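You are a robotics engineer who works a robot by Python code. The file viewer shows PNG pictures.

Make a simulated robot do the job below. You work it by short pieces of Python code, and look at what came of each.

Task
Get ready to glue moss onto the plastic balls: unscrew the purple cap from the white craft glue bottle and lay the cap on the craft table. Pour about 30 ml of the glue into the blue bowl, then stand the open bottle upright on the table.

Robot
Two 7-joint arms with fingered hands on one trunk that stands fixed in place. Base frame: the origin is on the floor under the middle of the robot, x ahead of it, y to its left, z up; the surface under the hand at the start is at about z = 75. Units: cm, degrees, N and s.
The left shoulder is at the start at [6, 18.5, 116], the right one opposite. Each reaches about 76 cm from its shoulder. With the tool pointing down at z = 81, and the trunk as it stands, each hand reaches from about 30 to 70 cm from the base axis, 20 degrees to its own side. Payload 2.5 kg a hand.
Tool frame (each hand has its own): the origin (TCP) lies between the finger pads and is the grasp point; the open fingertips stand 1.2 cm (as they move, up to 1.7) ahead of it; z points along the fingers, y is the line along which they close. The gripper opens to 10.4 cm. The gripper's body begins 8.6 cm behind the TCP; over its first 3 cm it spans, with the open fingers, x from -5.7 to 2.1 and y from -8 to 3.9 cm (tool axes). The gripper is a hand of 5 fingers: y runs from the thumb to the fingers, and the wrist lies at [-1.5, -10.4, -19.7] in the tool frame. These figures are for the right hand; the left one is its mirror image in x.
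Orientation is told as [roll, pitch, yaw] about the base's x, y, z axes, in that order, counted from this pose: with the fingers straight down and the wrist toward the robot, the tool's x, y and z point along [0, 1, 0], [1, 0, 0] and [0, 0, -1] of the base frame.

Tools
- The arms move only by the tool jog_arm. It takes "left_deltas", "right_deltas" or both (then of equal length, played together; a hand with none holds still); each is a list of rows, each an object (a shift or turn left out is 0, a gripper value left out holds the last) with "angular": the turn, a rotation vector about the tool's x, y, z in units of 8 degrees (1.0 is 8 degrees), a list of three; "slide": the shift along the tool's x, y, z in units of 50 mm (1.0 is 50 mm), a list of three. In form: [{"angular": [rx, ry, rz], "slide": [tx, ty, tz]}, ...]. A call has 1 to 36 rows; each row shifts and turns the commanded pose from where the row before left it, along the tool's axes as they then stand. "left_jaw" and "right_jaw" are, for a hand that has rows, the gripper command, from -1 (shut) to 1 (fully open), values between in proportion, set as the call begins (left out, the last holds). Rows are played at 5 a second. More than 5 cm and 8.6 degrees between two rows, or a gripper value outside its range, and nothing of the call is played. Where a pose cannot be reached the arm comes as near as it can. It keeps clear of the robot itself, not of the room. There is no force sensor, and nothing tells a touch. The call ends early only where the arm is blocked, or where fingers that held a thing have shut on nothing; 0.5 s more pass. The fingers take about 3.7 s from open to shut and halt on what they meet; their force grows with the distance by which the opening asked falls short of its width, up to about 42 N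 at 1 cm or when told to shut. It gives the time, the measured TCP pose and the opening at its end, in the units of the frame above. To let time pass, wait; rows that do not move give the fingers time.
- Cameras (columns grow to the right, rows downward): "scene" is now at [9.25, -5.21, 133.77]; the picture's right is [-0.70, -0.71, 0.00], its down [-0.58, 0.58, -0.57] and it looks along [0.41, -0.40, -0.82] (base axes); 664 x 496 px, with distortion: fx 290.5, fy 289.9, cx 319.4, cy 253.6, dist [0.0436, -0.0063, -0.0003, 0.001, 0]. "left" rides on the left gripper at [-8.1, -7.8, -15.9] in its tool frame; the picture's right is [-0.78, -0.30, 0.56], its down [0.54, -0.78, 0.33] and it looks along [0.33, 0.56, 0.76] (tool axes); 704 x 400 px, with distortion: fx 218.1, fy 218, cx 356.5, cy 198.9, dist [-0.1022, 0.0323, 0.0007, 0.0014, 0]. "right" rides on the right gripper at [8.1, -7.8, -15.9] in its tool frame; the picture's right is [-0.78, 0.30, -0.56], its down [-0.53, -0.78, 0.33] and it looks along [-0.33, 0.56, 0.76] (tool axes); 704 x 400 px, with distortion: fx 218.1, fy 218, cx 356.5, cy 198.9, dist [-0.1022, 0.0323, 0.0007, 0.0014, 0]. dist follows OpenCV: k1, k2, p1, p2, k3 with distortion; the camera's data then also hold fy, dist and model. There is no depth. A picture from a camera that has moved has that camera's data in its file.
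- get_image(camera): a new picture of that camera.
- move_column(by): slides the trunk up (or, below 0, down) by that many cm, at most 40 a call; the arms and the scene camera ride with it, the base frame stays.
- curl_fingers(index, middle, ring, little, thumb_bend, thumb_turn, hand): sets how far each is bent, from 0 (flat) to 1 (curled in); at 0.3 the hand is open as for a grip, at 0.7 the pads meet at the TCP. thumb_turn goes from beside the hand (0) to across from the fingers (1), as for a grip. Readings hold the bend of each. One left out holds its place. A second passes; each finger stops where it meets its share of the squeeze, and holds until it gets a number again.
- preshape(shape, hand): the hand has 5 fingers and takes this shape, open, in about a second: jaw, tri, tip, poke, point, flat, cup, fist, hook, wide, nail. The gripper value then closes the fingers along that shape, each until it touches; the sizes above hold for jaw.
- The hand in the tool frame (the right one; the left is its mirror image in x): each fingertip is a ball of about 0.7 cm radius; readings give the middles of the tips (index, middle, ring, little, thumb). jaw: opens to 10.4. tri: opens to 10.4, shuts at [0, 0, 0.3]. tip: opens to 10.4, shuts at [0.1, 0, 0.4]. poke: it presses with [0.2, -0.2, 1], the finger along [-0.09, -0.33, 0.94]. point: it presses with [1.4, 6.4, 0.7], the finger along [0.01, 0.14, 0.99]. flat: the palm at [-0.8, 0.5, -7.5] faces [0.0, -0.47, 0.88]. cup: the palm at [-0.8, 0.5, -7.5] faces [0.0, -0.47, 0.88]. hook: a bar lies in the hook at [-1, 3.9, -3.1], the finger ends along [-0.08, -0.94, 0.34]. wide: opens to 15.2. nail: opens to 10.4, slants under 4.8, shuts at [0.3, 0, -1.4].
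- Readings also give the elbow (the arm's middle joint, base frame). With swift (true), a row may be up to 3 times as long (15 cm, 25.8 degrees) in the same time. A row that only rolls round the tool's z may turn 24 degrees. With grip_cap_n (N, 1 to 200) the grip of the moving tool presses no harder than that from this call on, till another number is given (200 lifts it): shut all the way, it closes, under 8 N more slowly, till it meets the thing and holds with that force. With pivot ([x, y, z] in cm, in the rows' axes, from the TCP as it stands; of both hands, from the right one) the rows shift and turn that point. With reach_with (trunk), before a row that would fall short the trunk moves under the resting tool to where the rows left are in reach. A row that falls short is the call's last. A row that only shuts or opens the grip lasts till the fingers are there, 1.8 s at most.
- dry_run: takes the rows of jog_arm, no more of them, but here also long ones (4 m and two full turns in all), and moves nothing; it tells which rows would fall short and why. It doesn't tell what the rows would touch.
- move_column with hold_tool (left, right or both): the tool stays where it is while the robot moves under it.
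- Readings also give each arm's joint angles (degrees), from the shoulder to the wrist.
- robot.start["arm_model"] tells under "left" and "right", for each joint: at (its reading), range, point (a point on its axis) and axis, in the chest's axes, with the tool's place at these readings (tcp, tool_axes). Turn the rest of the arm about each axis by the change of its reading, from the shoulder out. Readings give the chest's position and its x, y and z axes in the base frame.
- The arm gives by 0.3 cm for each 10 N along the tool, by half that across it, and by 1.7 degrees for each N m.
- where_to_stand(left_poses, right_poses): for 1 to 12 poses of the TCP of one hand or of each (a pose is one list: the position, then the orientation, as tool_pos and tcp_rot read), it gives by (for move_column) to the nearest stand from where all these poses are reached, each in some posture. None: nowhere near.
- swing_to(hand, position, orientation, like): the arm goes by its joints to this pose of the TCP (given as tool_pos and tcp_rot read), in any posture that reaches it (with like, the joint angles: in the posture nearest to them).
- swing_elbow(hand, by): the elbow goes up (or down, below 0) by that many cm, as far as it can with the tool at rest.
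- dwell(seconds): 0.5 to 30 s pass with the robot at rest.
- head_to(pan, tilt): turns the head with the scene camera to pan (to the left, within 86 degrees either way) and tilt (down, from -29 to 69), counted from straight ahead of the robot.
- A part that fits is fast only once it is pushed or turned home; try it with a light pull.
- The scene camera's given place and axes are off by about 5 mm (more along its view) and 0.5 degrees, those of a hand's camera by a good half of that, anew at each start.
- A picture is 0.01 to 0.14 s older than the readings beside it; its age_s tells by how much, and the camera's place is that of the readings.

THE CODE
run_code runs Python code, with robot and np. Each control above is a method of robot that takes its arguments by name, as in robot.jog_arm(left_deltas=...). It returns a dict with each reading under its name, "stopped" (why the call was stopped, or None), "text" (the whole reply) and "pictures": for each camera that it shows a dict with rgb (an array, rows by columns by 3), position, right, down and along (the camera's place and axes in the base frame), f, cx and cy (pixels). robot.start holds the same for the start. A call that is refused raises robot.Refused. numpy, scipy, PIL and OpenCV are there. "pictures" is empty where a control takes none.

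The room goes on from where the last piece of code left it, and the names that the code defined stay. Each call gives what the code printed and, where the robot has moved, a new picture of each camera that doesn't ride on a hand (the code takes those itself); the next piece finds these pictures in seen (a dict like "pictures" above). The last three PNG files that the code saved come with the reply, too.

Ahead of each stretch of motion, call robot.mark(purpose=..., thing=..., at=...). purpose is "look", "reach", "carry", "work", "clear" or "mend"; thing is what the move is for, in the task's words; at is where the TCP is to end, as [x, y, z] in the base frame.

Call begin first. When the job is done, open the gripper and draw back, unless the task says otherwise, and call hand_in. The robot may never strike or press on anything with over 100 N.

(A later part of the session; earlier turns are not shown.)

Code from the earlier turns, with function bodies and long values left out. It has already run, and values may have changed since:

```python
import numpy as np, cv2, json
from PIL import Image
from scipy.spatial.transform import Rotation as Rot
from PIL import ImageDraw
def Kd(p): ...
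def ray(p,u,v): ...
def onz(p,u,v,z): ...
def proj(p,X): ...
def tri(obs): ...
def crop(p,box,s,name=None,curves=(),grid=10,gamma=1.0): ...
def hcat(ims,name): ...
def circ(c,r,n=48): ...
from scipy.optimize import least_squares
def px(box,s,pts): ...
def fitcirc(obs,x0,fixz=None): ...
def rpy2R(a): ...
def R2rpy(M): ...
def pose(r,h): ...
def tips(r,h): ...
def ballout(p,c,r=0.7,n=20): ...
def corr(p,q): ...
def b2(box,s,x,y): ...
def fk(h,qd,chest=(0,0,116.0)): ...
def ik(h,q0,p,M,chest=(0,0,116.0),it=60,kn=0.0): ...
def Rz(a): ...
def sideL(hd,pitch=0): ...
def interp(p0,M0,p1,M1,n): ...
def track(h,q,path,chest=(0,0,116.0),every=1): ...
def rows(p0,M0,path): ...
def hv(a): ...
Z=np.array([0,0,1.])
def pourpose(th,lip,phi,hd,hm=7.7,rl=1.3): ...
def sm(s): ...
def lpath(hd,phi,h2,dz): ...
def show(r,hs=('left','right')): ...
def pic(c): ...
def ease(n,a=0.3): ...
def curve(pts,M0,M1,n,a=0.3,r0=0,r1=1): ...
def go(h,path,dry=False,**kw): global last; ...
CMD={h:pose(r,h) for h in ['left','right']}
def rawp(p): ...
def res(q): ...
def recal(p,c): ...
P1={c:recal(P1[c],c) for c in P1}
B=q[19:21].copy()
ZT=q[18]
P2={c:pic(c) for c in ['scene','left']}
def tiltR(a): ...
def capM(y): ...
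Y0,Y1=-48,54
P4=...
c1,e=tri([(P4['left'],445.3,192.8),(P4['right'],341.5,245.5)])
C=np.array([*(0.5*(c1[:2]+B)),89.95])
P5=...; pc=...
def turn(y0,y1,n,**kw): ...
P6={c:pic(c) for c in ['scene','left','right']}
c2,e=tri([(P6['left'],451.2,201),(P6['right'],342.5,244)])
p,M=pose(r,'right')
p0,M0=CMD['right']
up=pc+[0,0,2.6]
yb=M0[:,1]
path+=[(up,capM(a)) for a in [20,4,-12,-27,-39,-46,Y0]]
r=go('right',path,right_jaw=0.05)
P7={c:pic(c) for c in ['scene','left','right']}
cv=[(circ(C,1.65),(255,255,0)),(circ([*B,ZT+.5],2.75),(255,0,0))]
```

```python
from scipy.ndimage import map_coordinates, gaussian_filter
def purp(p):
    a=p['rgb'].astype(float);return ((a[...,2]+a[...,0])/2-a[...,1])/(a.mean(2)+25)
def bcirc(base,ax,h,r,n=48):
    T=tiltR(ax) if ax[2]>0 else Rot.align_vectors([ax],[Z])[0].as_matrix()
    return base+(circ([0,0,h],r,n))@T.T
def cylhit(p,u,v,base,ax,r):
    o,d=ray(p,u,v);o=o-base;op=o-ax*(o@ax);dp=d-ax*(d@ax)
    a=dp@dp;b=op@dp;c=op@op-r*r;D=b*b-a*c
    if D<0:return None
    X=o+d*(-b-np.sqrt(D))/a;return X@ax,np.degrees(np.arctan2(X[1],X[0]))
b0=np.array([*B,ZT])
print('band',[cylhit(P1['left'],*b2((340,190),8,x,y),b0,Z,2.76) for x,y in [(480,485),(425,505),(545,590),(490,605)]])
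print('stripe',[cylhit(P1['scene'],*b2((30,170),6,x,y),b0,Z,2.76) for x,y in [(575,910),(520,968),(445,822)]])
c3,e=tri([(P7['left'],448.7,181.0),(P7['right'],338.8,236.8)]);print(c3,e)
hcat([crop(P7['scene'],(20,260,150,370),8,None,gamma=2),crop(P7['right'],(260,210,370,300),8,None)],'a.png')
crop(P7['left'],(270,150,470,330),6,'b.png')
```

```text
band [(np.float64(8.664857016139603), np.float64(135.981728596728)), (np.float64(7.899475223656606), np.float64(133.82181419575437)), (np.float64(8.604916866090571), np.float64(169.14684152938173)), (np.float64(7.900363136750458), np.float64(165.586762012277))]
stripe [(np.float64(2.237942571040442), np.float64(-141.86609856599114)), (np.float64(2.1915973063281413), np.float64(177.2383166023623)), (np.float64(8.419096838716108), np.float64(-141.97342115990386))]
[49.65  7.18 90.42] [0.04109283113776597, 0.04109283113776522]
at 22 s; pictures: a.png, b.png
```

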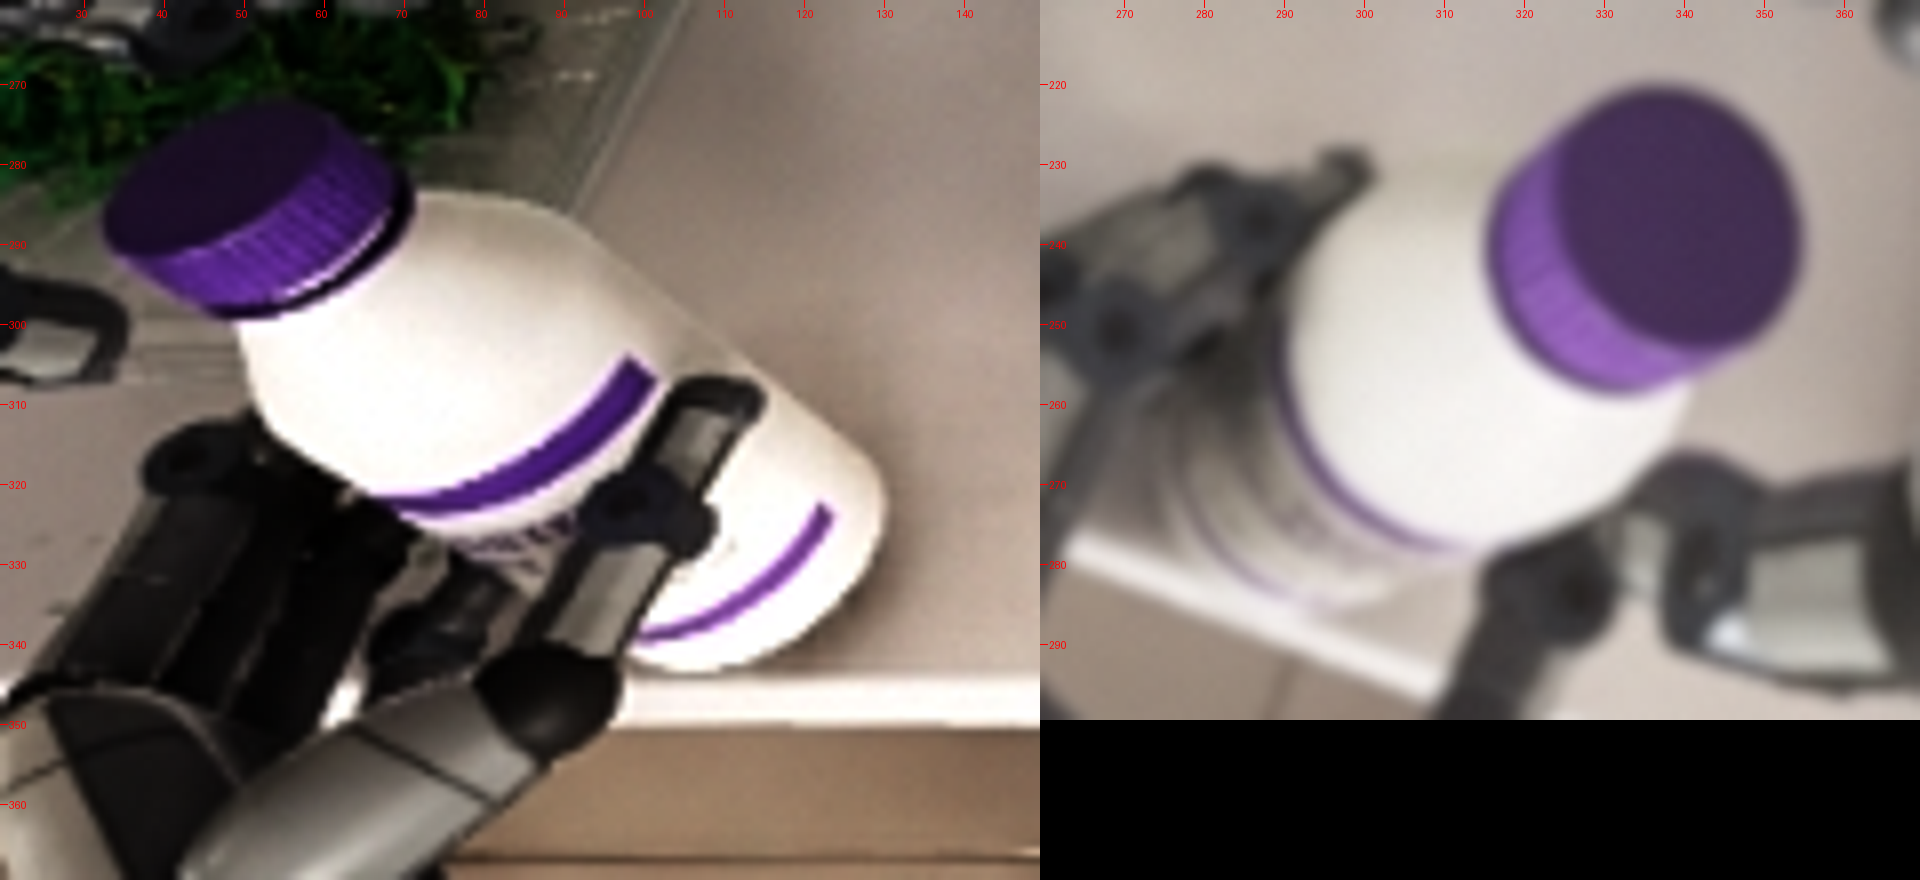

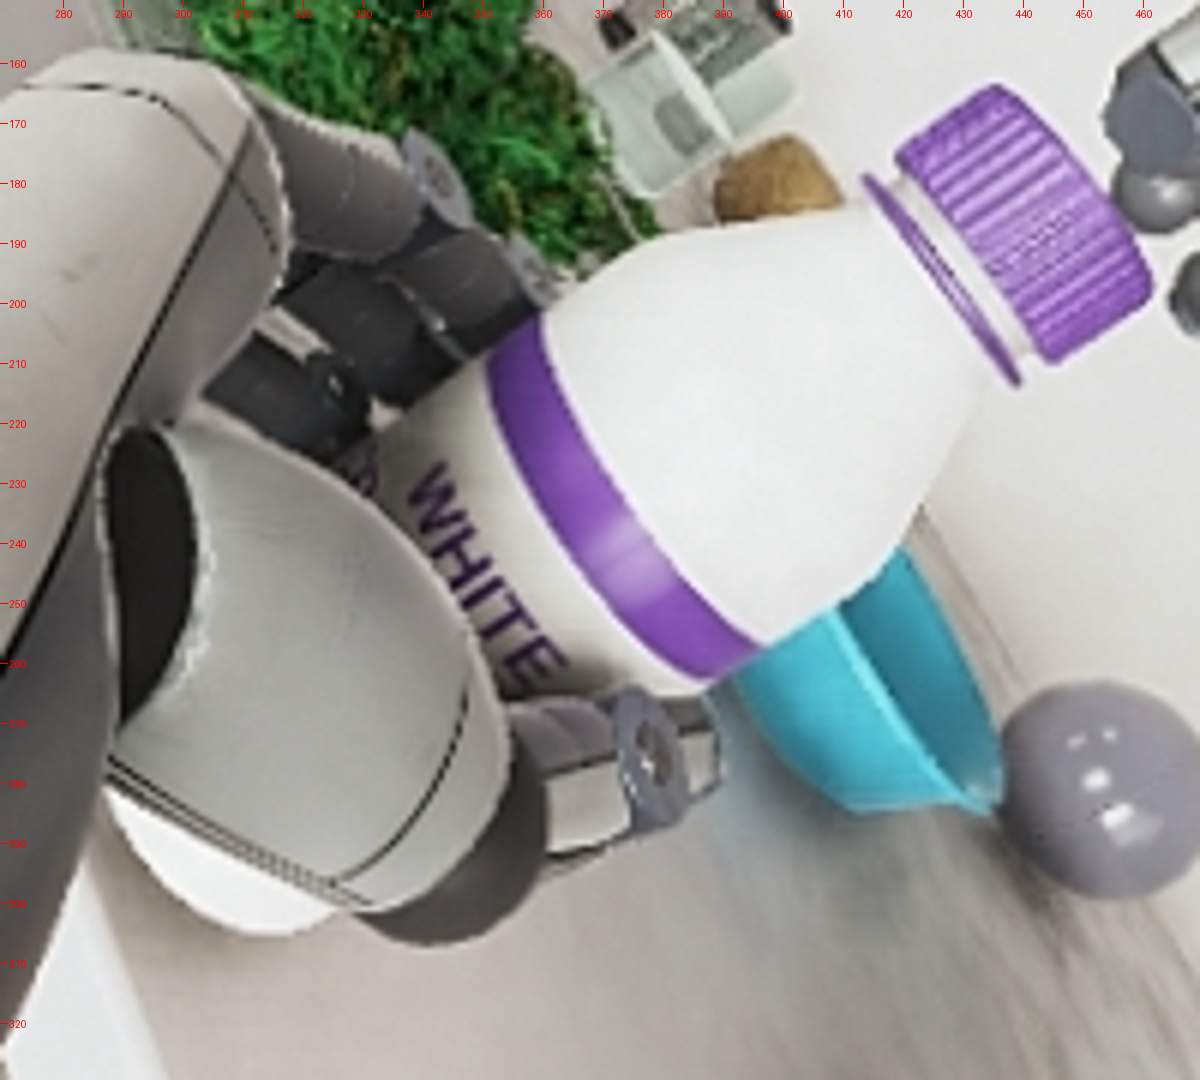

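```python
def axof(a,b): v=np.array([a,b,1.]);return v/np.linalg.norm(v)
def fitbottle(obs,top=None,x0=None,HC=15.1):
    def res(q):
        base=q[:3];ax=axof(*q[3:5]);o=[]
        if top is not None:o+=list((base+ax*HC-top)/0.05)
        for p,h,r,pts,s in obs:
            uv=proj(p,bcirc(base,ax,h,r,720))
            for pt in pts:
                d=np.linalg.norm(uv-pt,axis=1);i=d.argmin();t=uv[(i+1)%720]-uv[i-1];t/=np.linalg.norm(t)
                o.append((t[0]*(pt[1]-uv[i,1])-t[1]*(pt[0]-uv[i,0]))/s)
        return o
    s=least_squares(res,x0 if x0 is not None else [*B,ZT+.3,0.05,0]);return s.x[:3],axof(*s.x[3:5]),np.std(s.fun)
sb=((20,260),8);rb=((260-130,210),8);lb=((270,150),6)
obs=[(P7['scene'],2.2,2.76,px(*sb,[(825,512),(790,565),(740,608),(690,630),(650,637)]),1.5),
 (P7['scene'],0.5,2.75,px(*sb,[(886,510),(865,575),(810,632),(740,668),(680,670)]),1.5),
 (P7['right'],2.2,2.76,px(*rb,[(1175,450),(1192,510),(1240,568),(1300,600)]),1),
 (P7['right'],8.27,2.76,px(*rb,[(1277,350),(1290,425),(1335,495),(1400,538),(1450,550)]),1),
 (P7['left'],8.64,2.76,px(*lb,[(545,350),(580,435),(640,525),(710,600),(755,638)]),1),
 (P7['left'],7.9,2.76,px(*lb,[(490,395),(530,485),(590,570),(660,650)]),1),
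 (P7['left'],0.5,2.75,px(*lb,[(125,835),(180,900),(260,935)]),1)]
base,axb,e=fitbottle(obs,c3);print(base,axb,np.degrees(np.arccos(axb[2])),e)
p,M=pose(r,'left');print('in left tool',M.T@(base-p),M.T@axb, M.T@(base+axb*7-p))
def bcv(base,ax): return [(bcirc(base,ax,15.1,1.65),(255,255,0)),(bcirc(base,ax,13.2,1.6),(0,255,0)),(bcirc(base,ax,.5,2.75),(255,0,0)),(bcirc(base,ax,8.64,2.76),(0,0,255))]
hcat([crop(P7['scene'],(20,260,150,370),8,None,bcv(base,axb),gamma=2),crop(P7['right'],(260,210,370,300),8,None,bcv(base,axb))],'a.png')
crop(P7['left'],(270,150,470,330),6,'b.png',bcv(base,axb))
```

```text
[47.71  7.25 75.28] [ 0.13 -0.    0.99] 7.318236555033141 1.2033433329562033
in left tool [ 6.87 -0.89 -1.  ] [-0.99  0.11  0.07] [-0.07 -0.12 -0.54]
at 22 s; pictures: a.png, b.png
```

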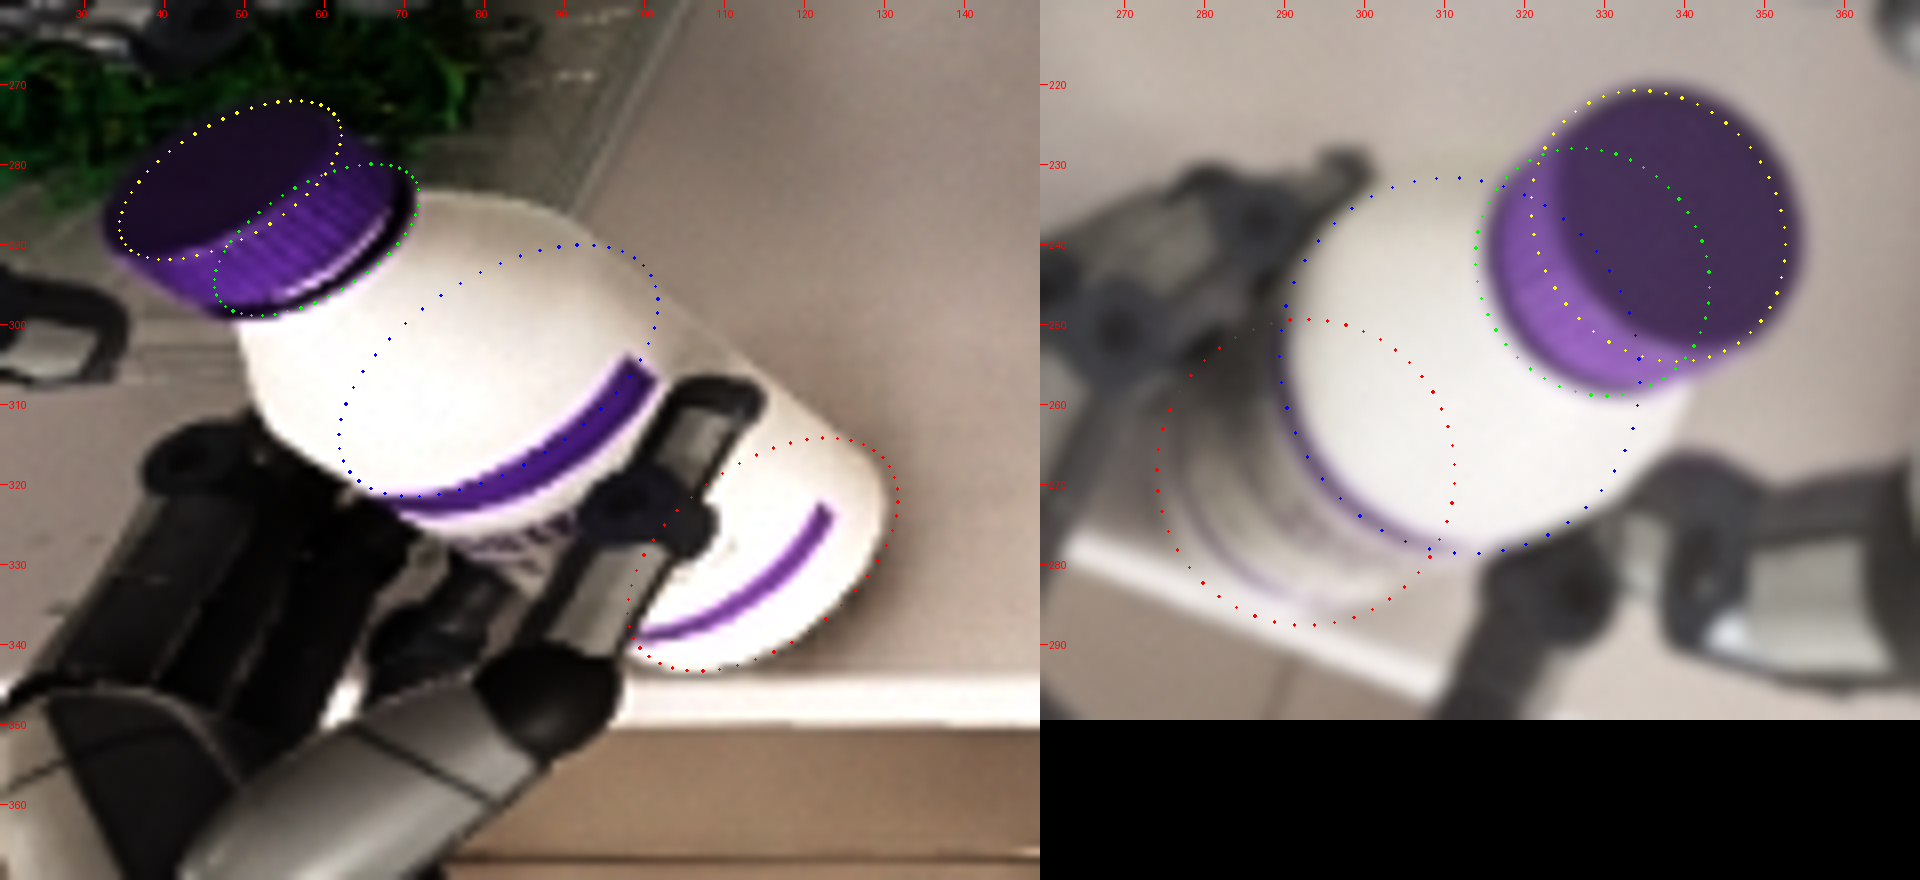

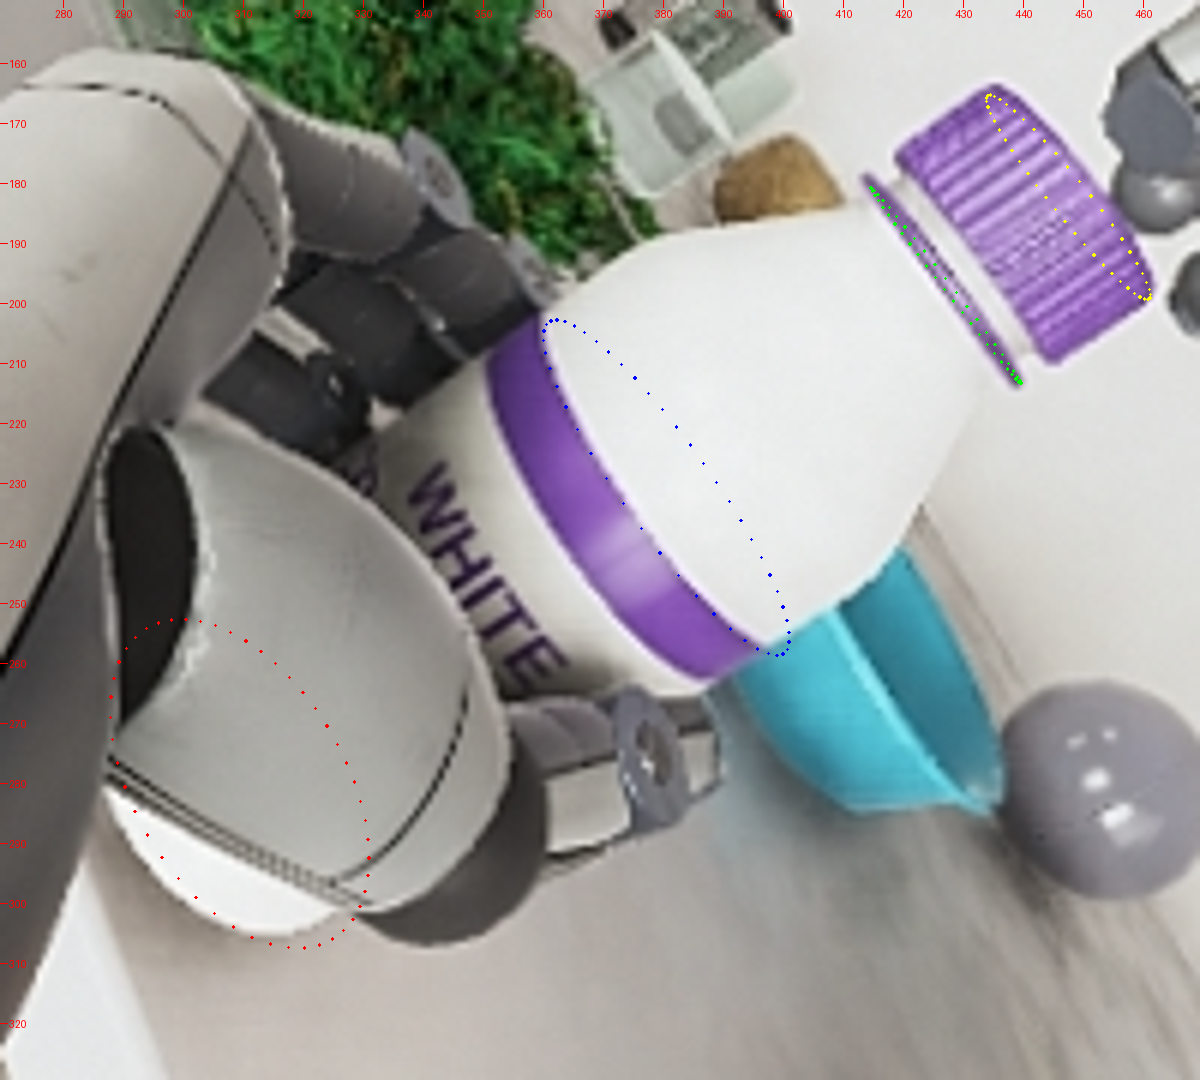

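```python
def capprofile(p,base,ax,r=1.63,angs=np.arange(-25,26,2),hs=np.arange(12.5,16.2,0.02)):
    v=np.array(p['position'])-(base+ax*14);v-=ax*(v@ax);v/=np.linalg.norm(v);w=np.cross(ax,v)
    G=p['rgb'][...,1].astype(float);out=[]
    for a in np.radians(angs):
        uv=proj(p,base+np.outer(hs,ax)+r*(np.cos(a)*v+np.sin(a)*w))
        out.append(map_coordinates(G,[uv[:,1],uv[:,0]],order=1))
    return hs,np.mean(out,0)
def plot(curves,name,W=1100,Hh=500,xs=0.2):
    im=Image.new('RGB',(W,Hh),'white');d=ImageDraw.Draw(im)
    x0=min(c[0].min() for c in curves);x1=max(c[0].max() for c in curves);y0=min(c[1].min() for c in curves);y1=max(c[1].max() for c in curves)
    for x in np.arange(np.ceil(x0/xs)*xs,x1,xs):
        X=(x-x0)/(x1-x0)*W;d.line([(X,0),(X,Hh)],fill=(220,220,220));d.text((X,0),'%.1f'%x,fill='black')
    for (x,y),col in zip(curves,['red','green','blue','orange','black','magenta','cyan']*3):
        d.line(list(zip((x-x0)/(x1-x0)*W,Hh-10-(y-y0)/(y1-y0)*(Hh-30))),fill=col,width=2)
    im.save(name)
def fromtop(top,b): a=top-b;a/=np.linalg.norm(a);return top-15.1*a,a
plot([capprofile(P2['left'],b0,Z),capprofile(P4['left'],*fromtop(c1,b0.copy())),capprofile(P6['left'],*fromtop(c2,b0.copy())),capprofile(P7['left'],*fromtop(c3,base.copy()))],'a.png')
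```

```text
at 22 s; pictures: a.png
```

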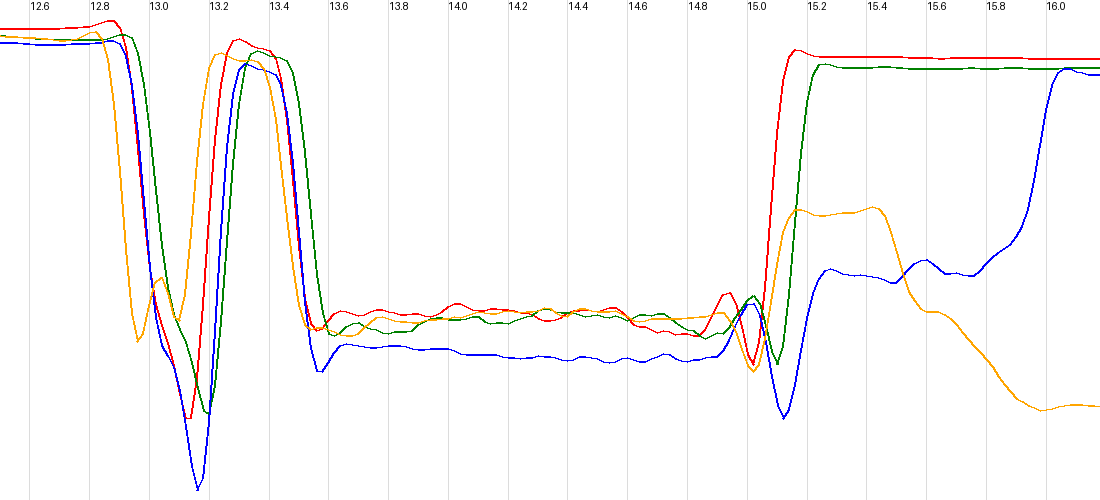

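```python
def go2(pl_,pr_,dry=False,**kw):
    global last
    a=rows(*CMD['left'],pl_);b=rows(*CMD['right'],pr_)
    if dry:return robot.dry_run(left_deltas=a,right_deltas=b)['text']
    r=robot.jog_arm(left_deltas=a,right_deltas=b,**kw);CMD['left']=pl_[-1];CMD['right']=pr_[-1];last=r
    for h in CMD:
        p,M=pose(r,h);print('err',h,p-CMD[h][0],np.degrees(Rot.from_matrix(M@CMD[h][1].T).as_rotvec()))
    return r
p0,M0=CMD['left'];T=tiltR(axb).T
B2=np.array([48.6,4.0]);bt=np.array([*B2,ZT+0.5])
p1=bt+T@(p0-base);M1=T@M0
lp=curve([p0,(p0+p1)/2+0.5*Z,p1],M0,M1,7,.4)
q0_,N0=CMD['right'];q1_=np.array([*B2,92.7])
rp=curve([q0_,(q0_+q1_)/2+[0.3,0.3,0.6],q1_],N0,N0,7,.4)
t=go2(lp,rp,dry=True);print(t,p1)
if t.startswith('every'):
    robot.mark(purpose='mend',thing='white craft glue bottle',at=p1.round(1).tolist())
    r=go2(lp,rp);show(r)
    P8={c:pic(c) for c in ['scene','left','right']}
    hcat([crop(P8['scene'],(30,250,160,360),8,None,bcv(bt,Z),gamma=2),crop(P8['right'],(260,210,370,300),8,None,bcv(bt,Z))],'a.png')
    crop(P8['left'],(270,150,470,330),6,'b.png',bcv(bt,Z))
```

```text
every row is in reach
left fingertips at the last pose, as now bent (base frame): [[51.5, 4.6, 83.5], [51.5, 4.5, 81.7], [51.6, 4.9, 80.0], [51.1, 5.9, 78.3], [46.3, 1.9, 82.3]]
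right fingertips at the last pose, as now bent (base frame): [[51.5, 2.0, 92.2], [50.2, 0.8, 92.2], [46.3, 2.8, 98.2], [45.3, 2.0, 98.8], [46.3, 6.5, 92.3]] [48.93  3.72 82.44]
err left [ 0.04 -0.09  0.05] [ 0.05  0.34 -0.18]
err right [-0.04 -0.06 -0.03] [ 0.07 -0.07 -0.1 ]
t 24.3 stopped None chest [0.11, 0.04, 107.98]
left [48.97, 3.63, 82.49] [-93.4, -6.1, 28.0] w 3.3 
  q [-3.7, 14.0, -18.6, 95.9, -22.2, 10.4, 121.5] elbow [5.92, 24.18, 81.32] 
  tips [[-0.65, 2.74, 0.41], [1.08, 2.71, 0.41], [2.76, 2.67, 0.03], [4.38, 2.6, -1.34], [0.04, -3.09, 0.35]] [0.55, 0.55, 0.55, 0.57, 0.55, 1.0]
right [48.56, 3.94, 92.67] [0.1, 0.0, -48.1] w 5.46 
  q [101.5, -5.4, -95.8, 71.3, -108.5, 107.2, -60.3] elbow [32.1, -14.21, 113.07] 
  tips [[0.88, 3.39, 0.35], [-0.98, 3.36, 0.39], [-2.5, -0.7, -5.65], [-3.69, -0.81, -6.2], [0.01, -3.51, 0.24]] [0.49, 0.49, 0.95, 0.96, 0.49, 1.0]
["left joints allow a turn about the tool's z of: [110.0, -210.0]", "right joints allow a turn about the tool's z of: [30.0, -100.0]"]
at 24 s; pictures: scene, a.png, b.png
```

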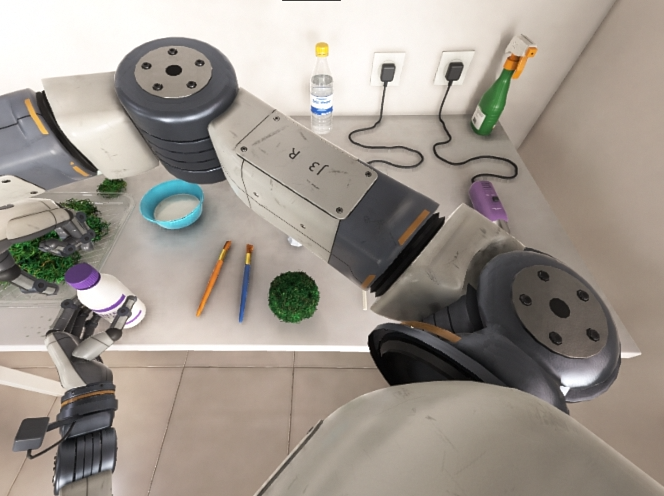

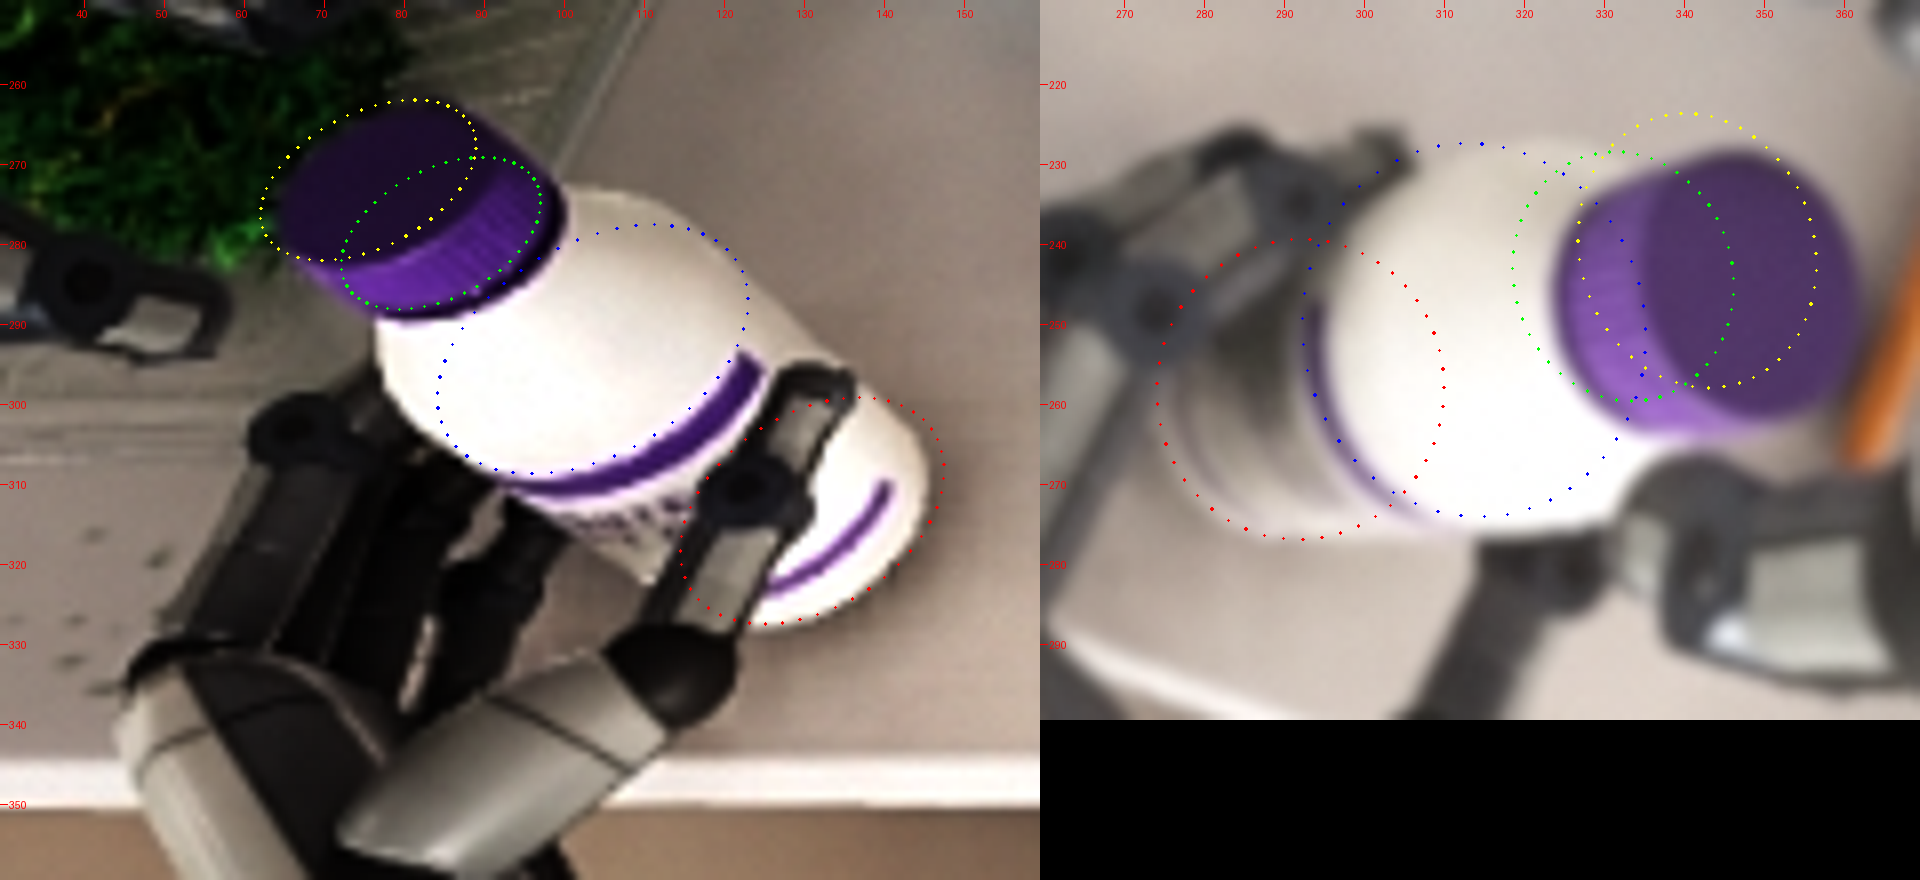

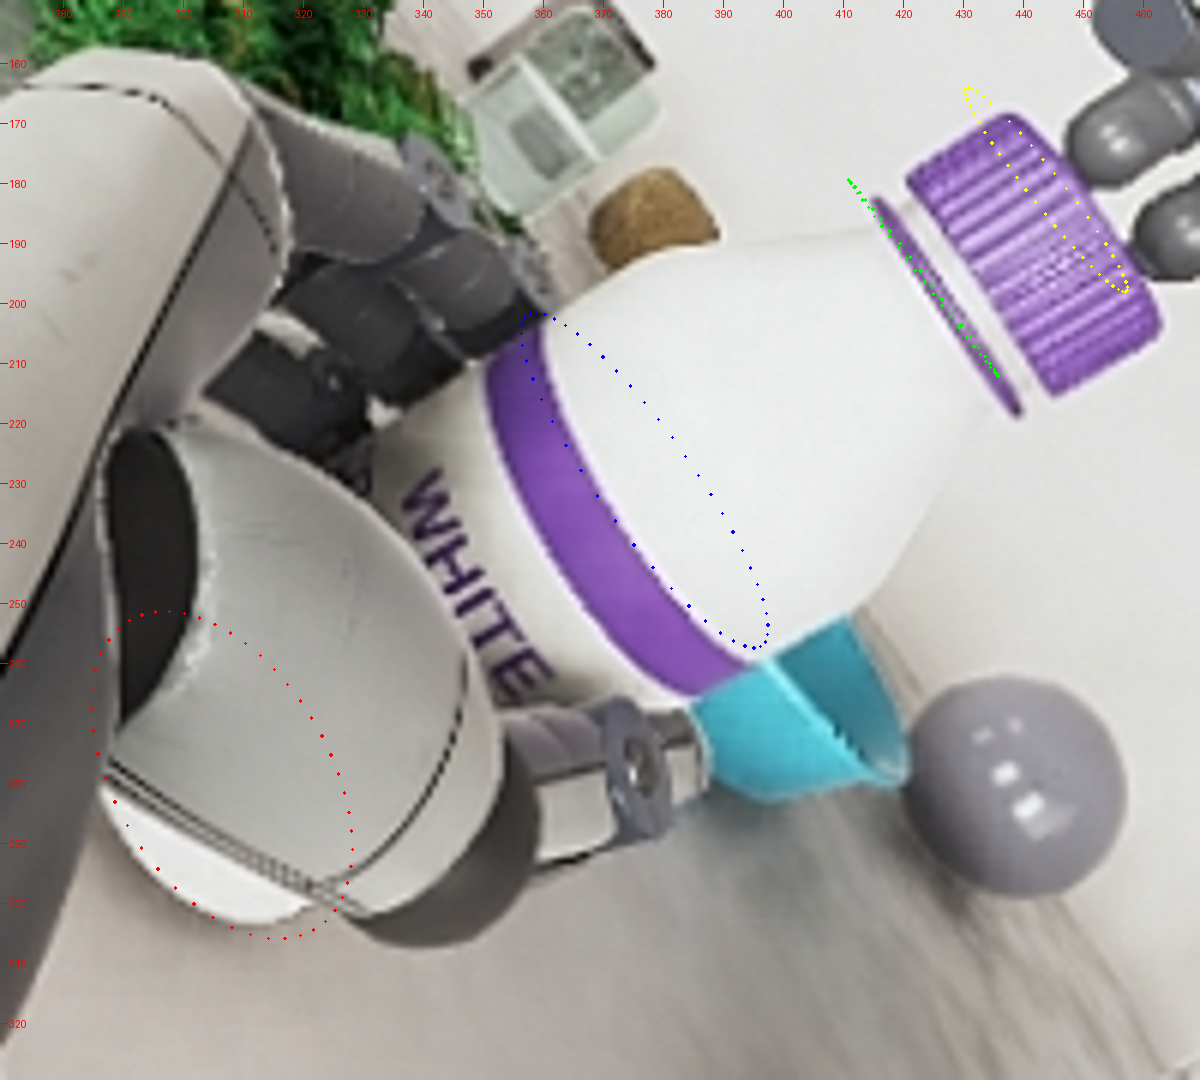

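```python
c4,e=tri([(P8['left'],450.3,186.2),(P8['right'],348.5,245.3)]);print(c4,e)
sb=((30,250),8)
obs=[(P8['scene'],2.2,2.76,px(*sb,[(886,487),(855,540),(815,572),(775,590)]),1.5),
 (P8['scene'],0.5,2.75,px(*sb,[(930,490),(905,555),(850,606),(790,628)]),1.5),
 (P8['right'],2.2,2.76,px(*rb,[(1178,410),(1195,460),(1235,515)]),1),
 (P8['right'],8.27,2.76,px(*rb,[(1314,330),(1322,400),(1355,465),(1400,505)]),1),
 (P8['left'],8.64,2.76,px(*lb,[(545,365),(580,455),(635,545),(700,620),(745,657)]),1),
 (P8['left'],7.9,2.76,px(*lb,[(488,410),(525,500),(585,595),(650,668)]),1),
 (P8['left'],0.5,2.75,px(*lb,[(120,828),(175,890),(255,924)]),1)]
base,axb,e=fitbottle(obs,c4,[*B2,ZT+.5,0,0]);print(base,axb,np.degrees(np.arccos(axb[2])),e)
p0,M0=CMD['left'];T=tiltR(axb).T
bt=np.array([*B2,base[2]-(c4[2]-89.97)-0.05])
p1=bt+T@(p0-base);M1=T@M0;print(p0,p1)
lp=curve([p0,p1],M0,M1,3,.4);lp+=[lp[-1]]*2
q0_,N0=CMD['right'];pc=np.array([*B2,89.97-0.6])
rp=curve([q0_,pc],N0,N0,5,.4)
if np.linalg.norm(p1-p0)<1.2:
    robot.mark(purpose='reach',thing='purple cap',at=pc.round(1).tolist())
    r=go2(lp,rp);show(r)
    P9={c:pic(c) for c in ['scene','left','right']}
    bt=np.array([*B2,ZT])
    hcat([crop(P9['scene'],(30,250,160,360),8,None,bcv(bt,Z),gamma=2),crop(P9['right'],(280,190,400,300),8,None,bcv(bt,Z))],'a.png')
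    crop(P9['left'],(300,130,520,310),6,'b.png',bcv(bt,Z))
```

```text
[47.96  3.66 90.56] [0.03475565126295717, 0.03475565126296988]
[48.66  4.29 75.45] [-0.05 -0.04  1.  ] 3.4751619469915767 0.7521452912791036
[48.93  3.72 82.44] [49.18  3.71 81.8 ]
err left [ 0.03 -0.03  0.05] [ 0.26 -0.21 -0.16]
err right [ 0.18 -0.07 -0.19] [ 0.07 -0.07 -0.1 ]
t 25.6 stopped None chest [0.11, 0.04, 107.98]
left [49.21, 3.68, 81.85] [-94.3, -3.3, 28.1] w 3.29 
  q [-3.2, 13.9, -19.1, 94.7, -20.8, 9.8, 123.0] elbow [6.42, 24.54, 81.77] 
  tips [[-0.65, 2.74, 0.41], [1.08, 2.71, 0.41], [2.76, 2.67, 0.03], [4.29, 2.61, -1.16], [0.04, -3.09, 0.35]] [0.55, 0.55, 0.55, 0.57, 0.55, 1.0]
right [48.78, 3.93, 89.18] [0.1, 0.0, -48.1] w 5.46 
  q [98.0, -5.4, -98.5, 71.9, -110.4, 104.5, -58.1] elbow [32.44, -13.96, 111.65] 
  tips [[0.88, 3.39, 0.35], [-0.98, 3.36, 0.39], [-2.5, -0.7, -5.65], [-3.69, -0.81, -6.2], [0.01, -3.51, 0.24]] [0.49, 0.49, 0.95, 0.96, 0.49, 1.0]
["left joints allow a turn about the tool's z of: [90.0, -200.0]", "right joints allow a turn about the tool's z of: [30.0, -100.0]"]
at 26 s; pictures: scene, a.png, b.png
```

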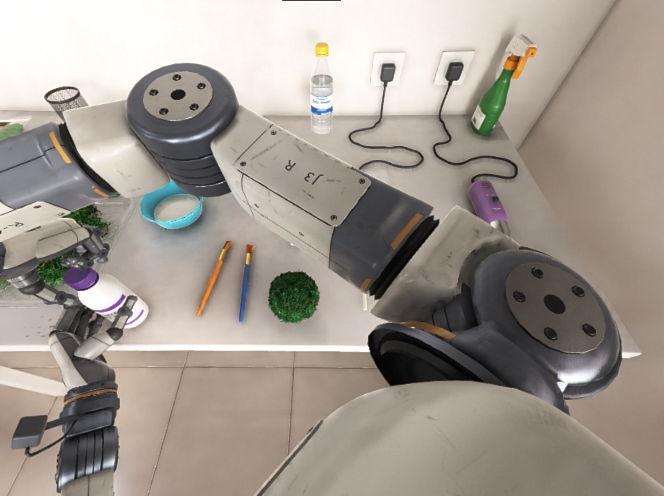

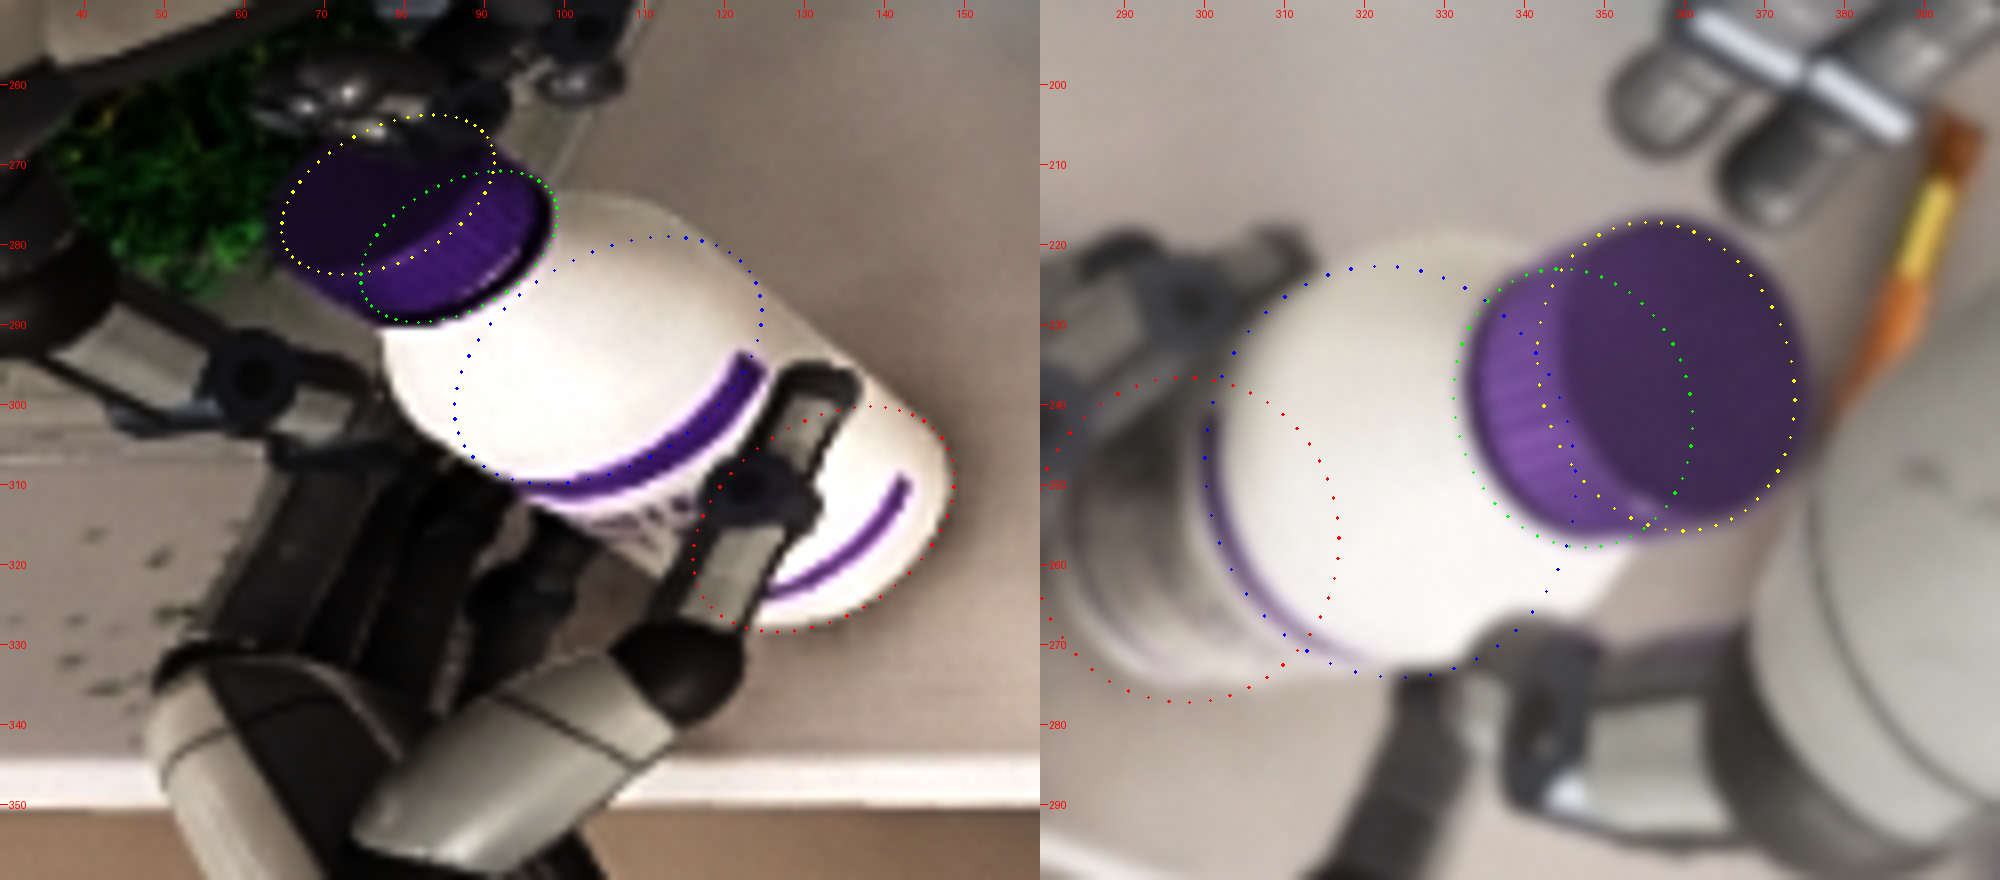

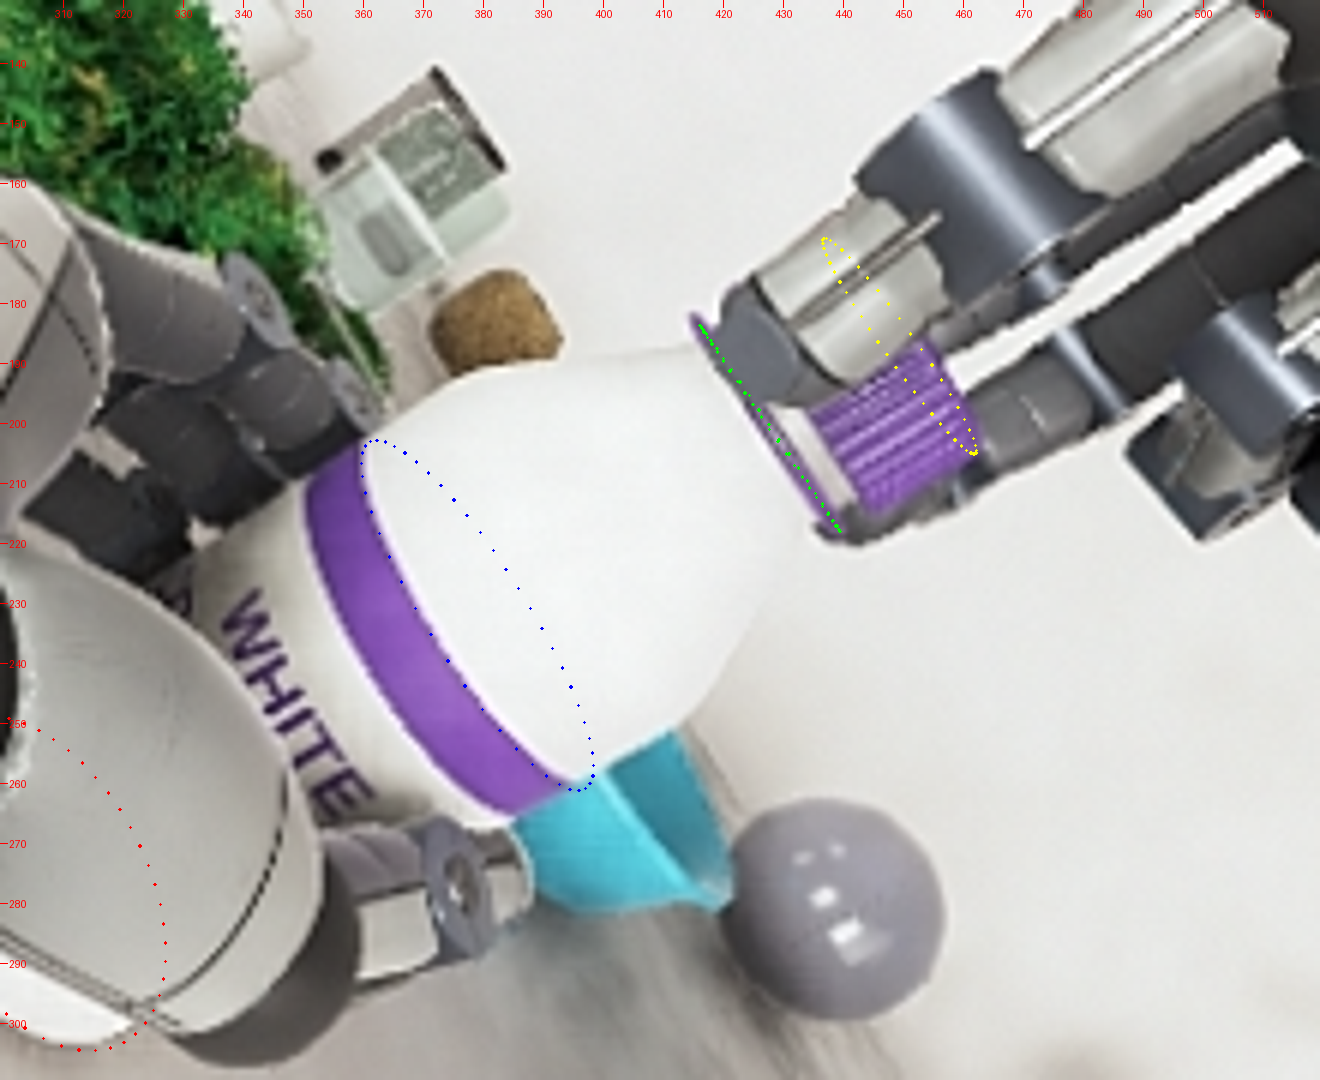

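```python
pc=pc+[-0.08,0,0.12]
robot.mark(purpose='work',thing='purple cap',at=pc.round(1).tolist())
r=go('right',[(pc,capM(Y0))]*6,right_jaw=-1);show(r)
P10={c:pic(c) for c in ['left','right']}
r=turn(Y0,Y0+24,5);show(r)
P11={c:pic(c) for c in ['left','right']}
hcat([crop(P10['left'],(340,140,490,290),6),crop(P11['left'],(340,140,490,290),6)],'a.png')
hcat([crop(P10['right'],(300,190,410,300),8),crop(P11['right'],(300,190,410,300),8)],'b.png')
```

```text
err [-0.08 -0.08 -0.14] [ 0.   0.  -0.1]
t 27.3 stopped None chest [0.11, 0.04, 107.98]
left [49.22, 3.69, 81.83] [-94.3, -3.1, 28.2] w 3.31 
  q [-3.2, 13.9, -19.1, 94.7, -20.8, 9.8, 123.0] elbow [6.42, 24.54, 81.77] 
  tips [[-0.65, 2.74, 0.41], [1.08, 2.71, 0.41], [2.76, 2.67, 0.03], [4.29, 2.61, -1.16], [0.04, -3.09, 0.35]] [0.55, 0.55, 0.55, 0.57, 0.55, 1.0]
right [48.44, 3.92, 89.35] [0.0, 0.0, -48.1] w 2.69 
  q [98.2, -5.2, -98.4, 72.3, -110.2, 104.7, -58.0] elbow [32.54, -14.08, 111.62] 
  tips [[0.81, 1.97, 0.35], [-1.0, 1.65, 0.34], [-2.43, -0.71, -5.72], [-3.67, -0.87, -6.41], [-0.07, -1.99, 0.18]] [0.6, 0.63, 0.96, 0.98, 0.59, 1.0]
["right joints allow a turn about the tool's z of: [30.0, -100.0]"]
err [-0.08 -0.04 -0.13] [-0.17 -0.14 -0.4 ]
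t 28.8 stopped None chest [0.11, 0.04, 107.91]
left [49.23, 3.73, 81.8] [-94.4, -3.0, 28.3] w 3.31 
  q [-3.2, 13.9, -19.1, 95.0, -20.7, 9.3, 123.1] elbow [6.51, 24.58, 81.74] 
  tips [[-0.65, 2.74, 0.41], [1.07, 2.55, 0.34], [2.88, 2.63, 0.03], [4.3, 2.59, -1.18], [-0.12, -3.07, 0.34]] [0.54, 0.55, 0.56, 0.58, 0.55, 1.0]
right [48.44, 3.96, 89.36] [-0.1, -0.2, -24.4] w 1.9 
  q [99.3, 4.0, -98.5, 87.2, -115.9, 93.9, -72.8] elbow [32.63, -18.77, 111.81] 
  tips [[0.89, 2.11, 0.36], [-1.19, 1.19, 0.24], [-2.52, -0.49, -6.59], [-3.74, -0.55, -7.09], [0.86, -1.92, 0.21]] [0.59, 0.68, 1.0, 1.0, 0.59, 0.97]
["right joints allow a turn about the tool's z of: [60.0, -80.0]"]
at 29 s; pictures: scene, a.png, b.png
```

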